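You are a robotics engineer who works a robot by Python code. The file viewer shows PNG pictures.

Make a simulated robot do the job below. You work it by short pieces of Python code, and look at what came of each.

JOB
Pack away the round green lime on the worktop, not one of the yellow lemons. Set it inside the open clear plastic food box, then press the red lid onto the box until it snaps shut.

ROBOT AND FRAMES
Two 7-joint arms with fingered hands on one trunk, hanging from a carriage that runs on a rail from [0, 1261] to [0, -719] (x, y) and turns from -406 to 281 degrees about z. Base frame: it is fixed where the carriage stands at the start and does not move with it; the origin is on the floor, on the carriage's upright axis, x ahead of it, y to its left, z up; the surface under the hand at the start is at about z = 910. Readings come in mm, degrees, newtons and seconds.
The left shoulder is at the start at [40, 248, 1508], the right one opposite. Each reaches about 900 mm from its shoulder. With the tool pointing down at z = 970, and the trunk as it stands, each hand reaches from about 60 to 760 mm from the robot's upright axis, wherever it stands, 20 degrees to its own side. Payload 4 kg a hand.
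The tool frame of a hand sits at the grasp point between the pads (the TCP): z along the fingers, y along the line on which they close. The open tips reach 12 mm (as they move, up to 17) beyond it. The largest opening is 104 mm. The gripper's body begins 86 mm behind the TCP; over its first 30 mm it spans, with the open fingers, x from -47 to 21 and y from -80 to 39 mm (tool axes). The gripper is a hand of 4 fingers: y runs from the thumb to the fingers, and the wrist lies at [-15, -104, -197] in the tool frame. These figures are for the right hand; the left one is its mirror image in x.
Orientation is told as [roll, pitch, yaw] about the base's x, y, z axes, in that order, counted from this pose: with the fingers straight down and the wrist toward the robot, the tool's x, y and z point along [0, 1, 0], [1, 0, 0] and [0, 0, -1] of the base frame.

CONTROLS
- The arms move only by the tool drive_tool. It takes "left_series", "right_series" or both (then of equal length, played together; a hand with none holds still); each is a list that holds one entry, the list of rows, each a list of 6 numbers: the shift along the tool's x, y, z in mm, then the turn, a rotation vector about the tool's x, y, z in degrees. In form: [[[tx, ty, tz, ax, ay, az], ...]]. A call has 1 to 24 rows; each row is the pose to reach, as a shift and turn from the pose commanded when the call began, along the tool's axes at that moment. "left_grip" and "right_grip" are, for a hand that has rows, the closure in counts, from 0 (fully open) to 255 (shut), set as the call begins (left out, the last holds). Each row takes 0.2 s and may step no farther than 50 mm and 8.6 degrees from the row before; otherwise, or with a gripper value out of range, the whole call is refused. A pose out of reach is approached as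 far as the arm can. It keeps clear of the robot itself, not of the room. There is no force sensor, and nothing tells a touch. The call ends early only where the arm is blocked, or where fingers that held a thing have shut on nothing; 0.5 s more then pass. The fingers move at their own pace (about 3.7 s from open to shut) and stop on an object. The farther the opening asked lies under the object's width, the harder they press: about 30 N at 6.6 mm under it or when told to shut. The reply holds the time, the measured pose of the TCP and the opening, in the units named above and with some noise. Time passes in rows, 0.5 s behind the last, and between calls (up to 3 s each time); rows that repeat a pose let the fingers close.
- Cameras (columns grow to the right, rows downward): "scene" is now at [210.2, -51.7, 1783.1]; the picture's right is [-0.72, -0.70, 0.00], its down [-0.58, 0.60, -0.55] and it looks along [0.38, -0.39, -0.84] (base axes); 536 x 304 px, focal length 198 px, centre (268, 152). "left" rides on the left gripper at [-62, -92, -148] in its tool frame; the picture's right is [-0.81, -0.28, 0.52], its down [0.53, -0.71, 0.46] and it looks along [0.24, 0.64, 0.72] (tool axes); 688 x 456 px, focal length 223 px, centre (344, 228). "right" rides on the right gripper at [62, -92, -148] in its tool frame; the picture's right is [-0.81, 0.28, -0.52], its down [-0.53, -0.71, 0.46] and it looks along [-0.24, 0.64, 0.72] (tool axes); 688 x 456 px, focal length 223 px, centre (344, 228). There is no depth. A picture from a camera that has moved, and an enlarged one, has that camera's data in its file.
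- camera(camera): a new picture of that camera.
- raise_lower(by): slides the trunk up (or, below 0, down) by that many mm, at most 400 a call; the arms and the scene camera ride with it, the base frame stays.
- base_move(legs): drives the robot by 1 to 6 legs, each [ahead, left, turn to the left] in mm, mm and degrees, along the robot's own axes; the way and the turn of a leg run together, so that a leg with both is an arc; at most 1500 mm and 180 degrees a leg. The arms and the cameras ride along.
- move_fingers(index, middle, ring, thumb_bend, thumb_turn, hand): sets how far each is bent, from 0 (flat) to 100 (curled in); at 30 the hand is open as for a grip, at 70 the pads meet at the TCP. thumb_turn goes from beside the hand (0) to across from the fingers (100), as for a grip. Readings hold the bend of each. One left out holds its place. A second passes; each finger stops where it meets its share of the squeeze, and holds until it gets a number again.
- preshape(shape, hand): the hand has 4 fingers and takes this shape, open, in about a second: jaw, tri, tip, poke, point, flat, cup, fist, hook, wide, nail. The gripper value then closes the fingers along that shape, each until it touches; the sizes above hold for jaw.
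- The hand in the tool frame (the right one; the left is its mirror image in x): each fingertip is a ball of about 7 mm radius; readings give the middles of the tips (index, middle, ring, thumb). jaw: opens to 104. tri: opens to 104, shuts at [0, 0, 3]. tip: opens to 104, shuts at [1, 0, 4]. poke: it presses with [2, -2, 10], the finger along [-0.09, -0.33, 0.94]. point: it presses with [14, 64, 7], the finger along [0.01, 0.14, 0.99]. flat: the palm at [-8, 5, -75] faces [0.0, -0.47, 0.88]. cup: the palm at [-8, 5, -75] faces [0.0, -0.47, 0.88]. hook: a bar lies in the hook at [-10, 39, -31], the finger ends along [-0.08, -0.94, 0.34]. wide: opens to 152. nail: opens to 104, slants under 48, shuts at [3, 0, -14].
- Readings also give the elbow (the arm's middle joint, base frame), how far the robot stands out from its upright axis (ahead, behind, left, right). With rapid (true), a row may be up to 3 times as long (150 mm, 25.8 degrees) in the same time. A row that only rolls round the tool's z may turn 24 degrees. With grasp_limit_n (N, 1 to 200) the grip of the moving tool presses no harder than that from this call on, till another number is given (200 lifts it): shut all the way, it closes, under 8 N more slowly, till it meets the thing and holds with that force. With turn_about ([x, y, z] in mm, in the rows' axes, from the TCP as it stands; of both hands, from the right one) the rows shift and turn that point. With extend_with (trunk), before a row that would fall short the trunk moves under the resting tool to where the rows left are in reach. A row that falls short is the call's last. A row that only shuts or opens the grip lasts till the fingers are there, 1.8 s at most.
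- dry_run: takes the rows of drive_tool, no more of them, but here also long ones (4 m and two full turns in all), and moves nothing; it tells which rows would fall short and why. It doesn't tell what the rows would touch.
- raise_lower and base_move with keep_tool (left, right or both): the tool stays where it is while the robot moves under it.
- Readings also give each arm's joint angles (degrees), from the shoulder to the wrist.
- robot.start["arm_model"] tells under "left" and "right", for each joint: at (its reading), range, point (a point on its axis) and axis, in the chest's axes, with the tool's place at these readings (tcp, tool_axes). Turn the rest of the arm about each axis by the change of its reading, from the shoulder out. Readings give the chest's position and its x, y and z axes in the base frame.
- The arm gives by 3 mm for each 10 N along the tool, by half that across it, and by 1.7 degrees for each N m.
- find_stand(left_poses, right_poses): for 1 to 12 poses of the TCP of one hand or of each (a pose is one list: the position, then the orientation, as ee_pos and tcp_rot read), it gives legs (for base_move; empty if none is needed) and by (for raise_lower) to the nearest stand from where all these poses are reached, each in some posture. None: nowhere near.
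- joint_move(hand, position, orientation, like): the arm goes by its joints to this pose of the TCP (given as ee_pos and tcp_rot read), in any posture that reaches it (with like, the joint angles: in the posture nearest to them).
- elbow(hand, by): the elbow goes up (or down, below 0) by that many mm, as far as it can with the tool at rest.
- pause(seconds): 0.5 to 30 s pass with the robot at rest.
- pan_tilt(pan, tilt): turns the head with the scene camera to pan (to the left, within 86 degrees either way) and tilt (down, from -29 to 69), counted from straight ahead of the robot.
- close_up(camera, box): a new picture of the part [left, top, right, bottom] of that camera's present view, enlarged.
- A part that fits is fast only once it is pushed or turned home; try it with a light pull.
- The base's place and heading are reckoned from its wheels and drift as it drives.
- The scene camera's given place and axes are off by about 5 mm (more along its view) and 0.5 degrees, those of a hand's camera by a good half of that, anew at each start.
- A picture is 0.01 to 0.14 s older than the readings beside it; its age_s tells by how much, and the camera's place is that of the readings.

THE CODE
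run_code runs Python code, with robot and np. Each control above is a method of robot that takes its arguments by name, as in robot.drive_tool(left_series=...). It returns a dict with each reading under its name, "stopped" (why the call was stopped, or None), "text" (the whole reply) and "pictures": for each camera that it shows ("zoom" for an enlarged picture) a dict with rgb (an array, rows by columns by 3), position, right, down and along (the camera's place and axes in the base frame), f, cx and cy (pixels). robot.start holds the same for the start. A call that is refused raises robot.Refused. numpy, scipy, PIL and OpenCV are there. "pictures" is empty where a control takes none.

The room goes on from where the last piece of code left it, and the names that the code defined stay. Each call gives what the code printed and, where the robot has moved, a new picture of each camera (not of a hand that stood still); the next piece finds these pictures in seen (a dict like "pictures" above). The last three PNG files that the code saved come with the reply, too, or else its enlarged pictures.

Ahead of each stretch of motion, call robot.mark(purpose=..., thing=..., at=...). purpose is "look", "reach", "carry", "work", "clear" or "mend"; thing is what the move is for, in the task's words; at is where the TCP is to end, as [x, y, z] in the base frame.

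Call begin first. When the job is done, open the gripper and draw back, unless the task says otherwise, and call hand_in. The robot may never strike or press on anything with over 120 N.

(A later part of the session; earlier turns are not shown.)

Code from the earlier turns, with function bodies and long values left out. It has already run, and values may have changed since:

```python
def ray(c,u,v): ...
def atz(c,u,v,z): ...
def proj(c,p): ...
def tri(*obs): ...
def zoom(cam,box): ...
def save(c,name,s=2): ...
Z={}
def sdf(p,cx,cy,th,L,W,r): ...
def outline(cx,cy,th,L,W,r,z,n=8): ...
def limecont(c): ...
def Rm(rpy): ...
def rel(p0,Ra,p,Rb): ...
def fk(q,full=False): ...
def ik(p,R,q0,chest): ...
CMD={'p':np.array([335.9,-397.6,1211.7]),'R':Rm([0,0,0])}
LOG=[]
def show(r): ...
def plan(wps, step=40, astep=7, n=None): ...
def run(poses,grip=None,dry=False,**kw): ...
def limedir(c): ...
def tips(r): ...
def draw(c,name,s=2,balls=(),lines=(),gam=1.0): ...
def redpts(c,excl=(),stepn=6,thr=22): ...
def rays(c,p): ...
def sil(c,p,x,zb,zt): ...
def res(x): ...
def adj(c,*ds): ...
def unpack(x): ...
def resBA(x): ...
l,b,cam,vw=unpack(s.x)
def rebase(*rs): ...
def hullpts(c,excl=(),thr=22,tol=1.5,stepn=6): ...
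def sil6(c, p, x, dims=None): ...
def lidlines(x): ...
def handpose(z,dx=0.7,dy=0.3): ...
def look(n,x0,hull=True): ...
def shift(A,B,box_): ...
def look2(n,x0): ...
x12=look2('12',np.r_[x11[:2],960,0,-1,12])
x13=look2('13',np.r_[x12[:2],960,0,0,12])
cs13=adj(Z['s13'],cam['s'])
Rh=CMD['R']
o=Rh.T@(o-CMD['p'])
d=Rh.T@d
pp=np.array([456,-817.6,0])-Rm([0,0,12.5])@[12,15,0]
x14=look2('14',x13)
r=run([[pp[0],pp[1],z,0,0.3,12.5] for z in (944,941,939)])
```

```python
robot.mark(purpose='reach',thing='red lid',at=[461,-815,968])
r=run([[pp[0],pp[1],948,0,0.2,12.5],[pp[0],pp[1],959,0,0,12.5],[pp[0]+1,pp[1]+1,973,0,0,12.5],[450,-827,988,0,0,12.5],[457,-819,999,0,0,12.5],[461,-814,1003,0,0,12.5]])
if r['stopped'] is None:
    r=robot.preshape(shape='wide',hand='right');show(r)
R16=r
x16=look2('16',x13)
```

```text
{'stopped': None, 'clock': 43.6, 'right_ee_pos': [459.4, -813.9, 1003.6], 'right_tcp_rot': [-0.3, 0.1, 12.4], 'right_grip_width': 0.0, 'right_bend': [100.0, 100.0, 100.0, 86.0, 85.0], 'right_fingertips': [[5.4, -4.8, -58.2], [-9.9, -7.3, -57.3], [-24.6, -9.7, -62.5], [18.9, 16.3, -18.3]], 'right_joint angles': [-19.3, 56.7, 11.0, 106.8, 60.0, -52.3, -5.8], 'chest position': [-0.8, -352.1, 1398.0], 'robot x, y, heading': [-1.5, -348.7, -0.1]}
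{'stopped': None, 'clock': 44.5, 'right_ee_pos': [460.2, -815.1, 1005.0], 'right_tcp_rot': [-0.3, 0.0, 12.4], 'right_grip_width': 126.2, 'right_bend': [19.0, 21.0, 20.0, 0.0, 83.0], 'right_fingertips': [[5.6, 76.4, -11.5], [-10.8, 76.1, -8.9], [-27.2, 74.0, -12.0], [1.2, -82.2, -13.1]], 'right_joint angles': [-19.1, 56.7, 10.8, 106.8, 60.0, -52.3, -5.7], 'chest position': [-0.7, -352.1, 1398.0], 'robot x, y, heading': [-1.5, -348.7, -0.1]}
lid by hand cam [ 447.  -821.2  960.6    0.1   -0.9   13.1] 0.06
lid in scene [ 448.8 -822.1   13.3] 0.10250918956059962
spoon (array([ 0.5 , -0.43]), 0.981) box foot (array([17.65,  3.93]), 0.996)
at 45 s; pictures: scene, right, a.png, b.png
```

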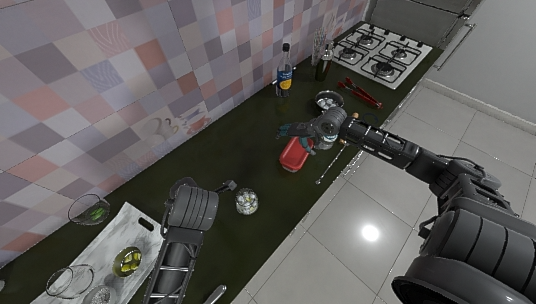

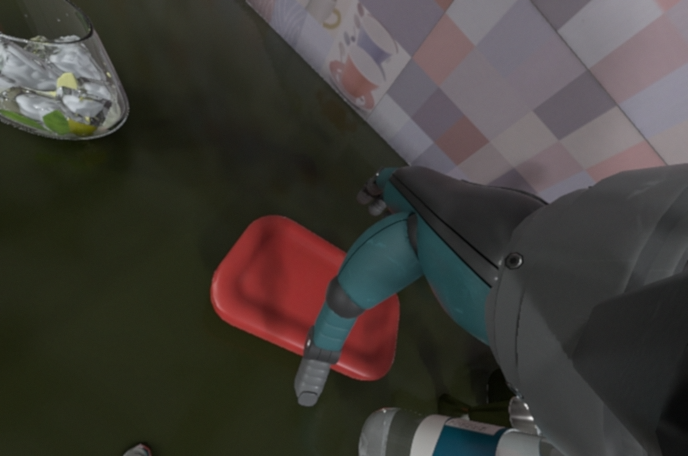

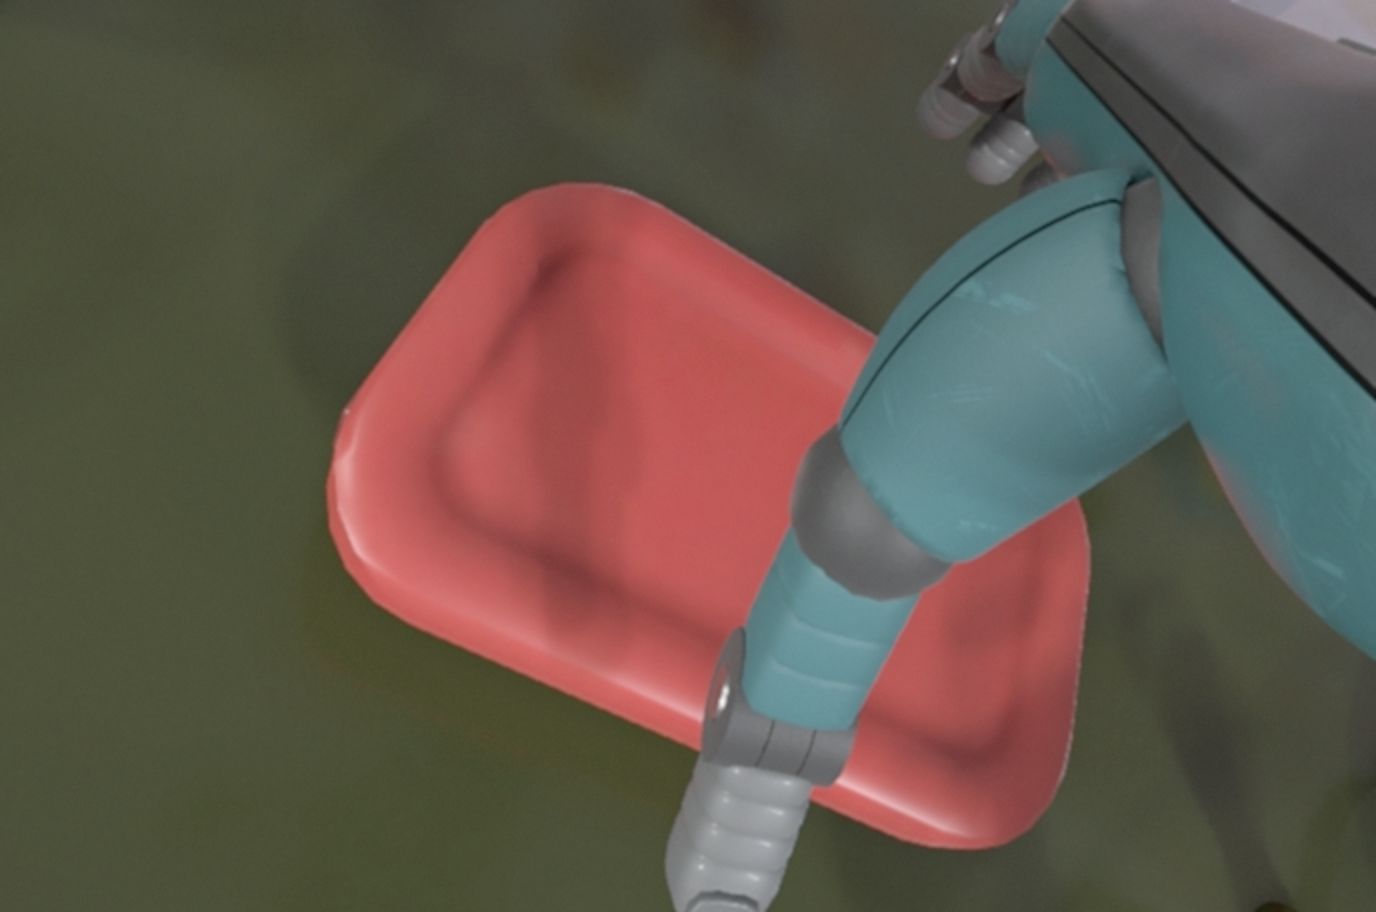

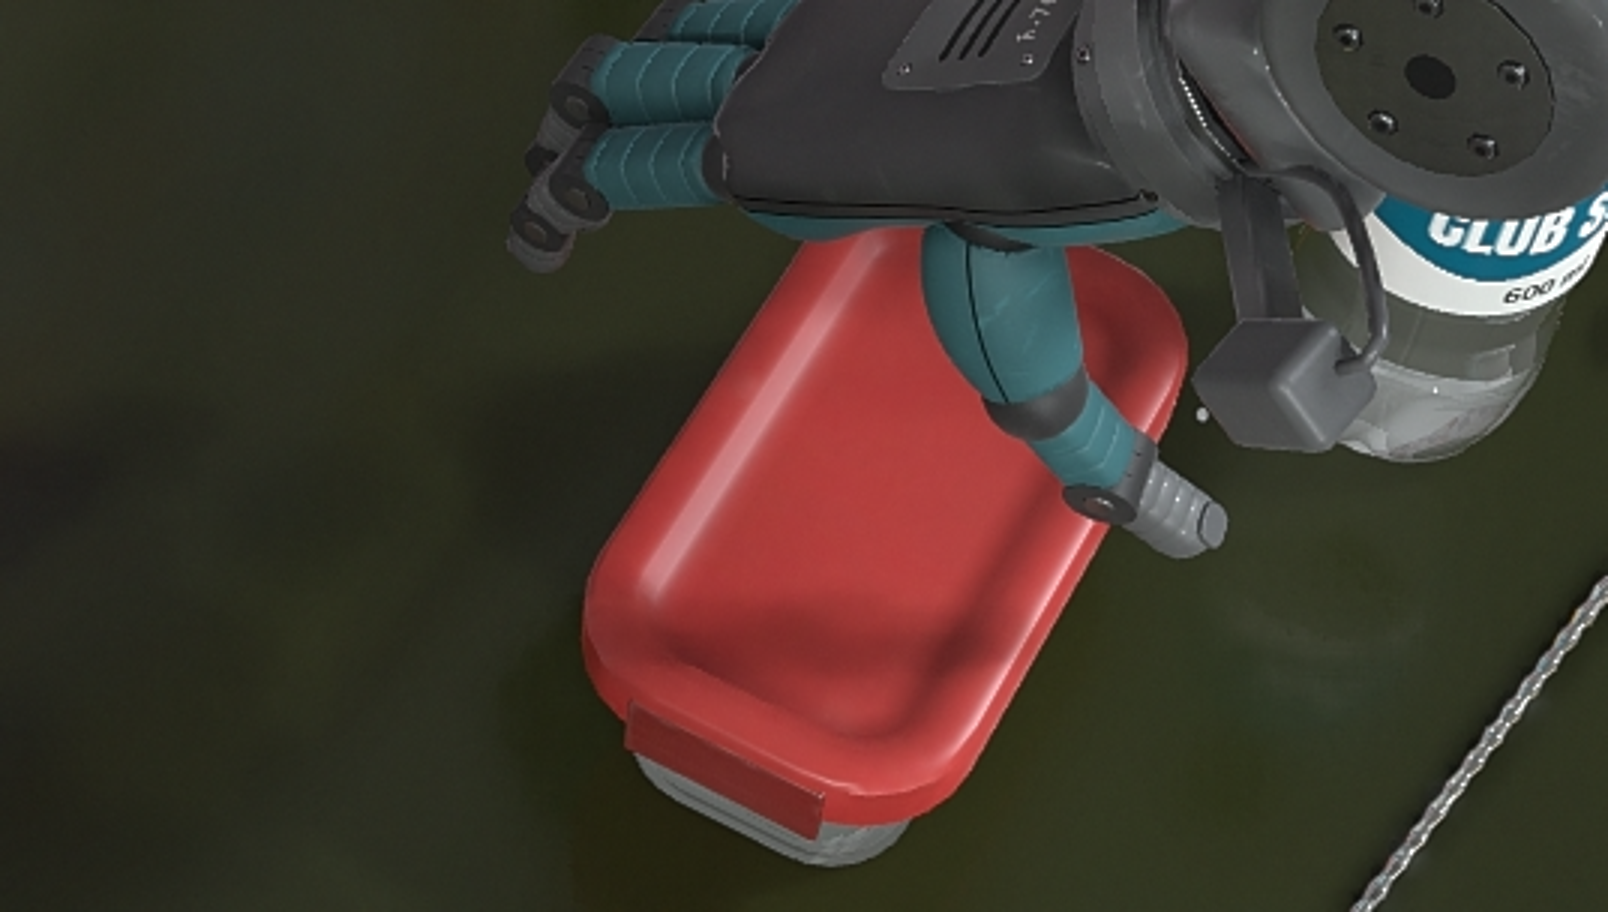

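```python
rebase(LOG[-1],LOG[-2])
g=np.array([448,-821.6,968.5])+Rm([0,0,13.6])@[3.5,0.8,0]
robot.mark(purpose='reach',thing='red lid',at=[float(v) for v in g])
here=[*g,0,0,13.6]
r=run(plan([[g[0],g[1],992,0,0,13.6],here],step=13),grip=50)
if r['stopped'] is None:
    r=run([here],grip=255,grasp_limit_n=10)
    Z['s17']=zoom('scene',[247,124,337,175])
    robot.mark(purpose='work',thing='red lid',at=[float(g[0]),float(g[1]),float(g[2]+12)])
    r=run([[g[0],g[1],g[2]+dz,0,0,13.6] for dz in (3,8,12)])
x18=look2('18',x16+[0,0,12,0,0,0])
for n in ('17','18'):
  try:
    a=shift(Z['s16'],Z['s'+n],(190,205,282,272))[0];c=shift(Z['s16'],Z['s'+n],(243,281,305,298))[0];print(n,'lid',a,'foot',c,'rel',a-c)
  except Exception as e: print(e)
```

```text
{'stopped': None, 'clock': 45.9, 'right_ee_pos': [447.5, -817.2, 967.7], 'right_tcp_rot': [0.0, -0.2, 13.4], 'right_grip_width': 123.6, 'right_bend': [27.0, 26.0, 24.0, 1.0, 100.0], 'right_fingertips': [[5.8, 65.9, -2.1], [-11.4, 68.9, -1.5], [-27.3, 67.8, -6.2], [-0.4, -66.3, -2.2]], 'right_joint angles': [-21.1, 54.4, 9.5, 104.0, 60.2, -48.0, -10.1], 'chest position': [-0.7, -352.1, 1398.0], 'robot x, y, heading': [-1.5, -348.7, -0.1]}
{'stopped': None, 'clock': 47.8, 'right_ee_pos': [448.5, -817.8, 968.3], 'right_tcp_rot': [0.0, -0.1, 13.4], 'right_grip_width': 94.1, 'right_bend': [33.0, 34.0, 34.0, 33.0, 97.0], 'right_fingertips': [[6.7, 56.9, 3.4], [-10.9, 54.2, 3.9], [-27.8, 53.8, 0.2], [0.0, -56.7, 2.8]], 'right_joint angles': [-21.1, 54.5, 9.6, 104.1, 60.2, -48.2, -10.0], 'chest position': [-0.7, -352.2, 1398.0], 'robot x, y, heading': [-1.5, -348.7, -0.1]}
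{'stopped': None, 'clock': 48.7, 'right_ee_pos': [448.3, -817.2, 978.7], 'right_tcp_rot': [0.0, -0.2, 13.4], 'right_grip_width': 92.8, 'right_bend': [33.0, 34.0, 34.0, 34.0, 97.0], 'right_fingertips': [[5.8, 56.6, 3.1], [-10.9, 54.2, 3.9], [-27.8, 53.8, 0.2], [-0.3, -56.3, 2.2]], 'right_joint angles': [-21.7, 55.1, 11.0, 105.4, 60.6, -49.2, -9.2], 'chest position': [-0.7, -352.0, 1398.0], 'robot x, y, heading': [-1.5, -348.7, -0.1]}
lid by hand cam [ 448.7 -821.9  972.7    0.1   -0.3   12.3] 0.08
lid in scene [ 449.5 -820.8   12.7] 0.11487486766297295
spoon (array([ 0.44, -0.74]), 0.985) box foot (array([16.37, -3.69]), 0.994)
17 lid [-2.32 -1.14] foot [-2.13 -0.69] rel [-0.19 -0.45]
18 lid [-2.64 -9.24] foot [-1.26 -7.59] rel [-1.38 -1.65]
at 49 s; pictures: scene, right, a.png, b.png
```

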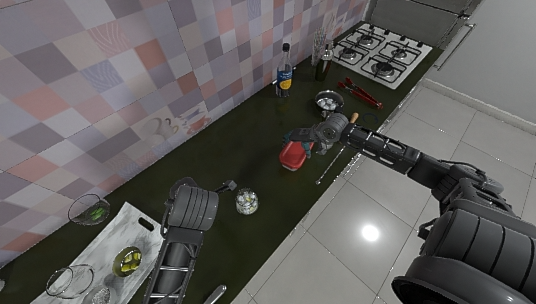

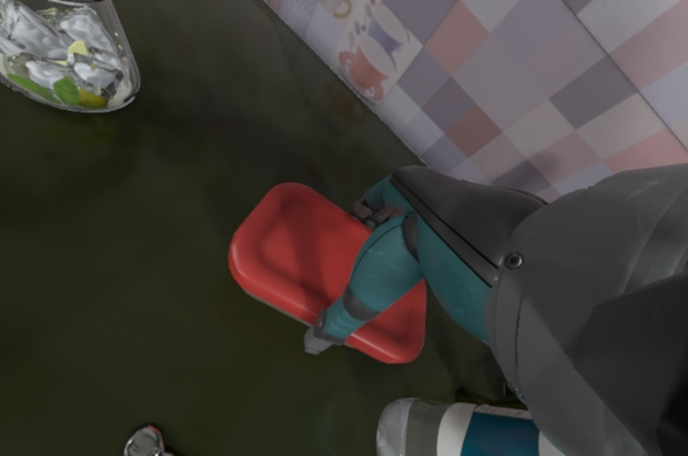

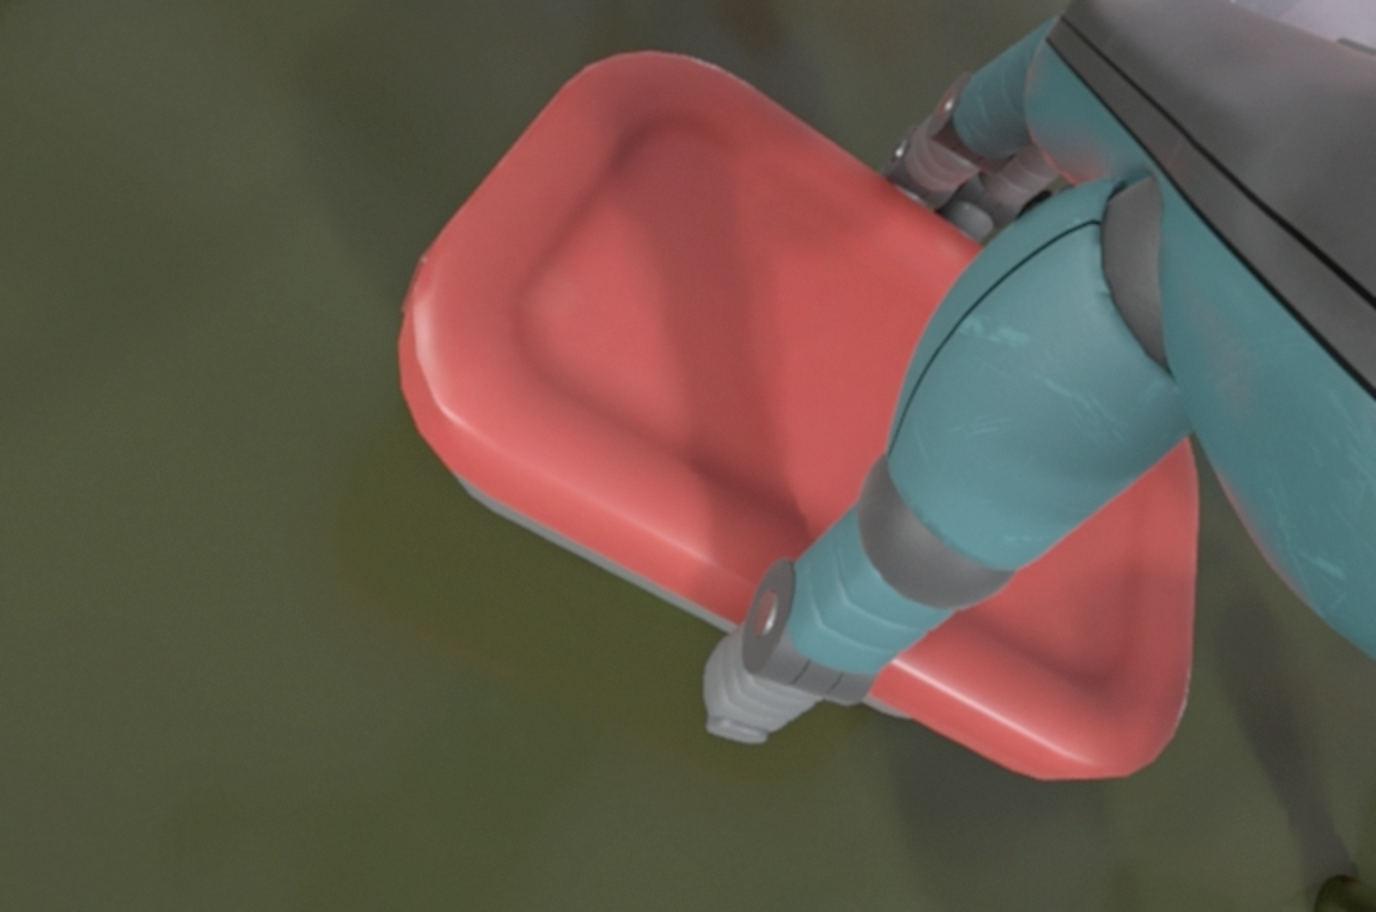

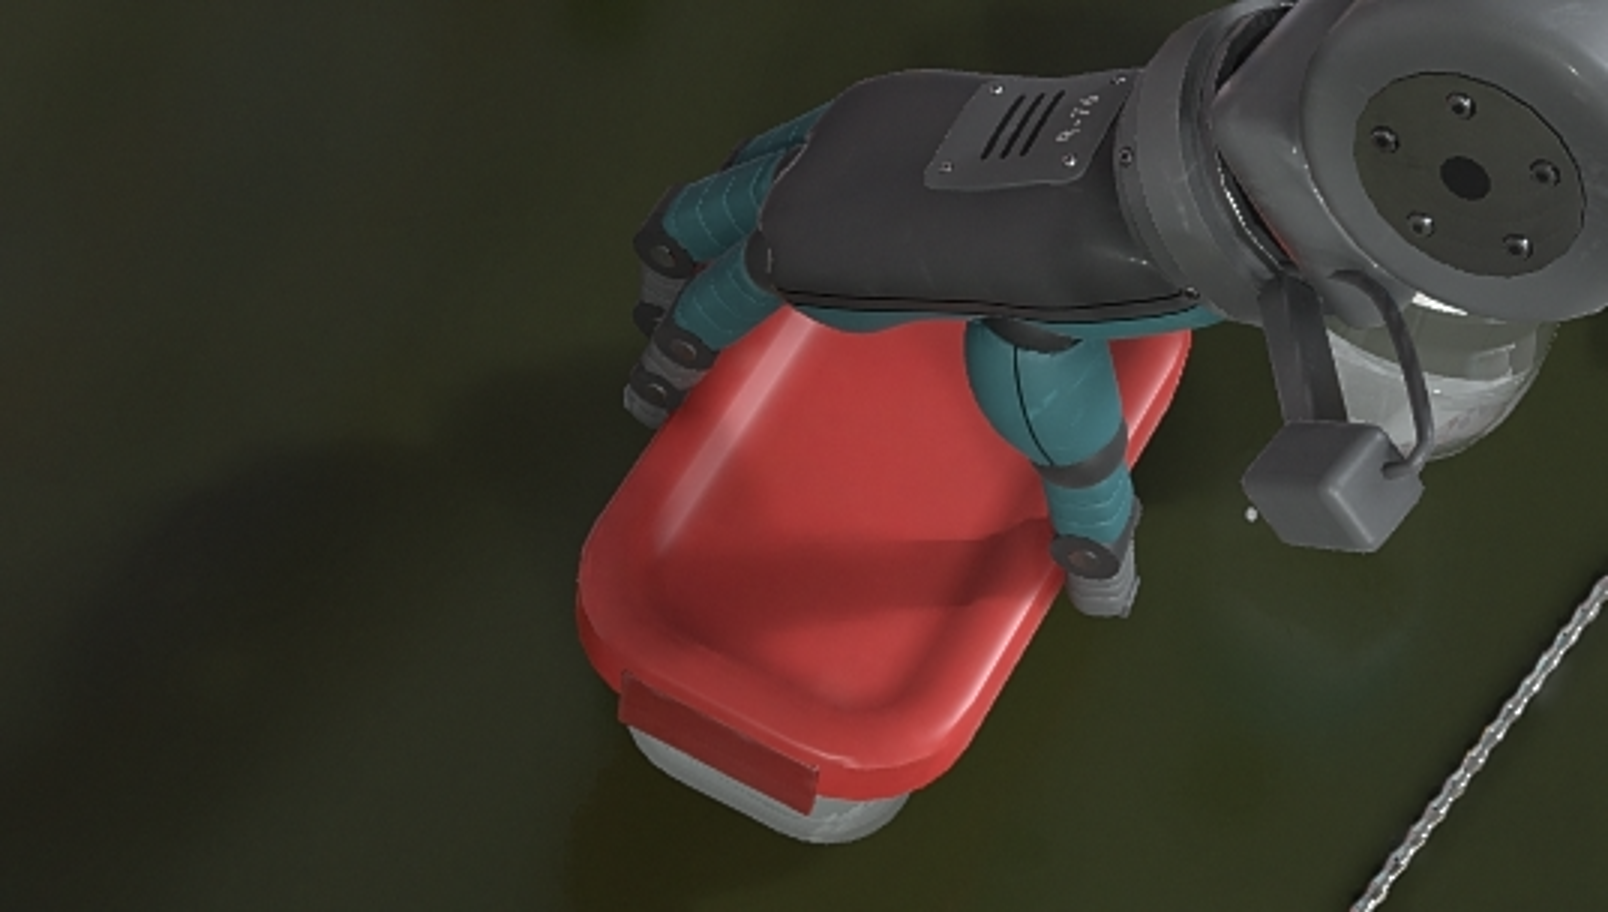

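```python
e=g+[9,3,-0.5]
robot.mark(purpose='carry',thing='food box',at=[float(v) for v in e])
r=run([[g[0]+4,g[1]+1.3,g[2]+10.5,0,0,13.6],[e[0]-1,e[1]-0.3,g[2]+6.5,0,0,13.6],[e[0],e[1],g[2]+2.5,0,0,13.6],[*e,0,0,13.6]])
robot.mark(purpose='clear',thing='food box',at=[440,-800,1130])
r=run([[*e,0,0,13.6]],grip=45)
if r['right_grip_width']>112:
    r=run(plan([[e[0],e[1],1050,0,0,13.6],[440,-800,1130,0,0,5]],step=40))
Z['sf']=zoom('scene',[247,124,337,175]);Z['rf']=zoom('right',[170,210,400,362]);Z['sf2']=zoom('scene',[200,30,440,230])
save(Z['sf'],'a.png',2);save(Z['rf'],'b.png',1);save(Z['sf2'],'c.png',2)
```

```text
{'stopped': None, 'clock': 49.9, 'right_ee_pos': [457.5, -813.6, 967.9], 'right_tcp_rot': [-0.1, -0.3, 13.4], 'right_grip_width': 91.5, 'right_bend': [34.0, 34.0, 34.0, 35.0, 98.0], 'right_fingertips': [[5.8, 56.6, 3.1], [-10.9, 54.2, 3.9], [-27.8, 53.8, 0.2], [-1.1, -57.7, 1.5]], 'right_joint angles': [-18.5, 54.4, 7.5, 103.2, 59.5, -48.3, -9.5], 'chest position': [-0.7, -352.1, 1398.1], 'robot x, y, heading': [-1.5, -348.7, -0.1]}
{'stopped': None, 'clock': 51.2, 'right_ee_pos': [457.0, -814.1, 966.8], 'right_tcp_rot': [0.0, -0.2, 13.4], 'right_grip_width': 125.8, 'right_bend': [24.0, 24.0, 23.0, 0.0, 100.0], 'right_fingertips': [[7.2, 69.6, -4.3], [-10.4, 70.1, -1.6], [-27.5, 70.1, -6.0], [0.6, -71.4, -4.1]], 'right_joint angles': [-18.3, 54.4, 7.4, 103.0, 59.6, -48.4, -9.5], 'chest position': [-0.7, -352.0, 1398.0], 'robot x, y, heading': [-1.5, -348.7, -0.1]}
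{'stopped': None, 'clock': 52.8, 'right_ee_pos': [439.6, -800.9, 1128.9], 'right_tcp_rot': [-0.1, 0.0, 5.0], 'right_grip_width': 125.0, 'right_bend': [24.0, 24.0, 23.0, 0.0, 100.0], 'right_fingertips': [[6.5, 68.6, -2.2], [-10.4, 70.1, -1.6], [-27.1, 70.2, -6.0], [-0.4, -71.2, -3.9]], 'right_joint angles': [-24.8, 59.2, 28.9, 122.5, 59.8, -68.4, 10.5], 'chest position': [-0.6, -352.1, 1398.0], 'robot x, y, heading': [-1.5, -348.7, -0.1]}
at 53 s; pictures: scene, right, a.png, b.png, c.png
```

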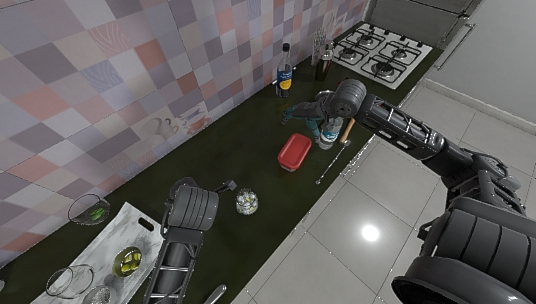

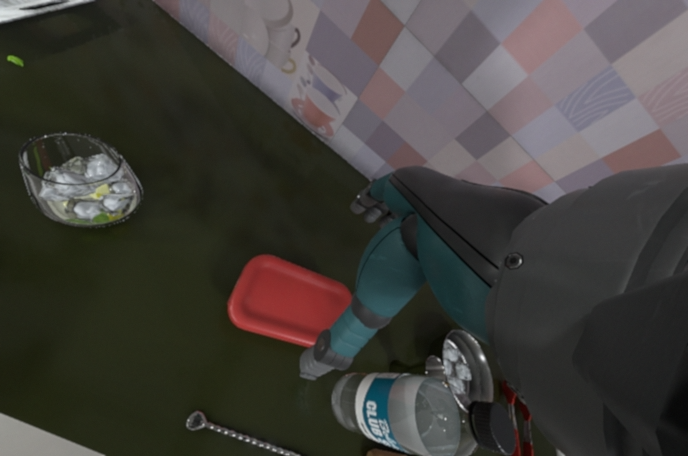

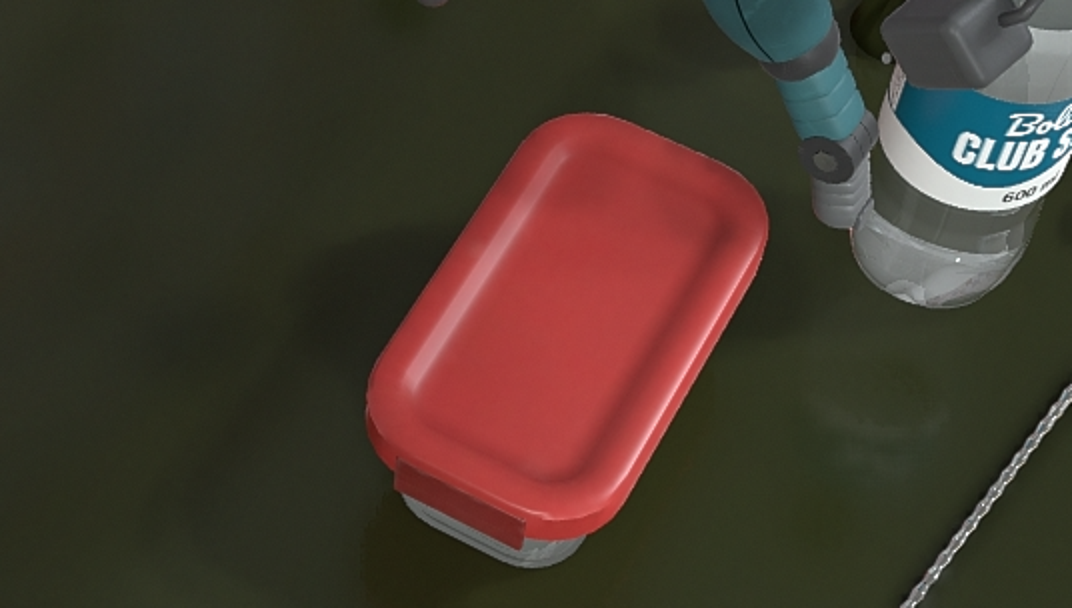

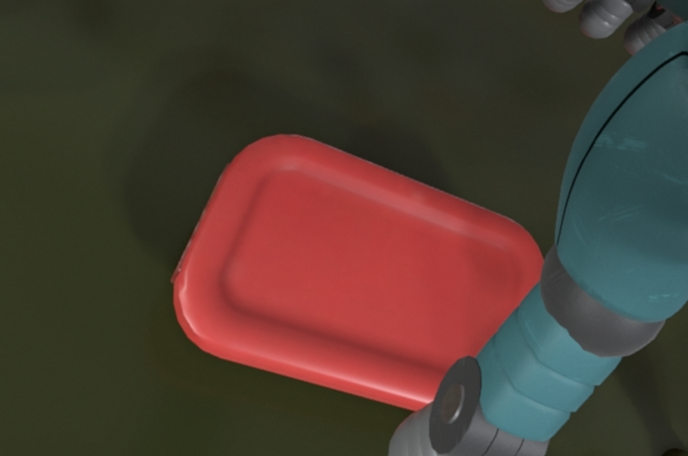

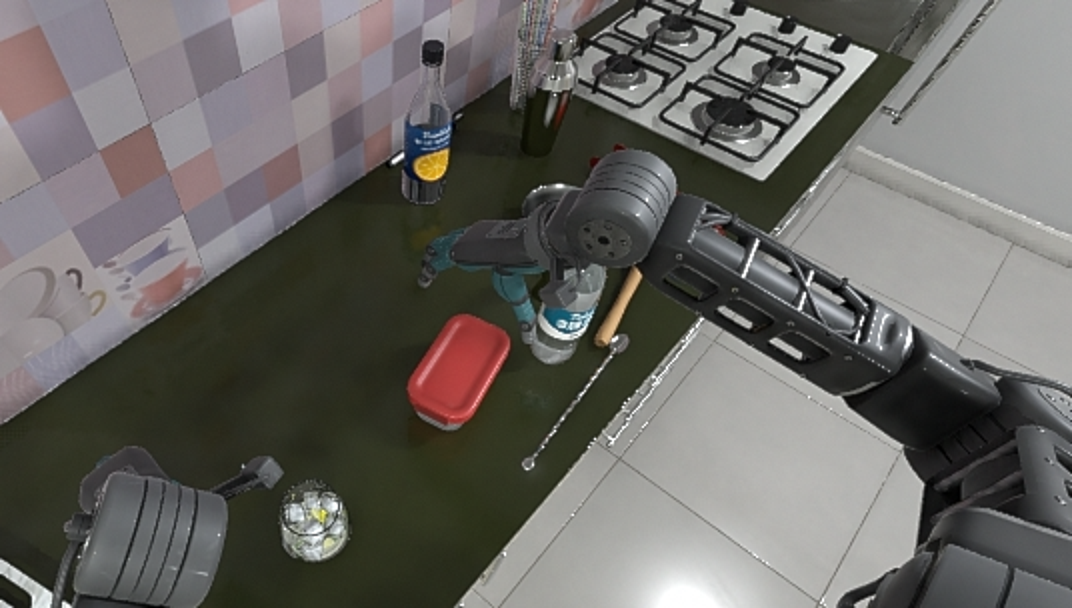

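Request:
hand_in()

```text
Handed in.
```

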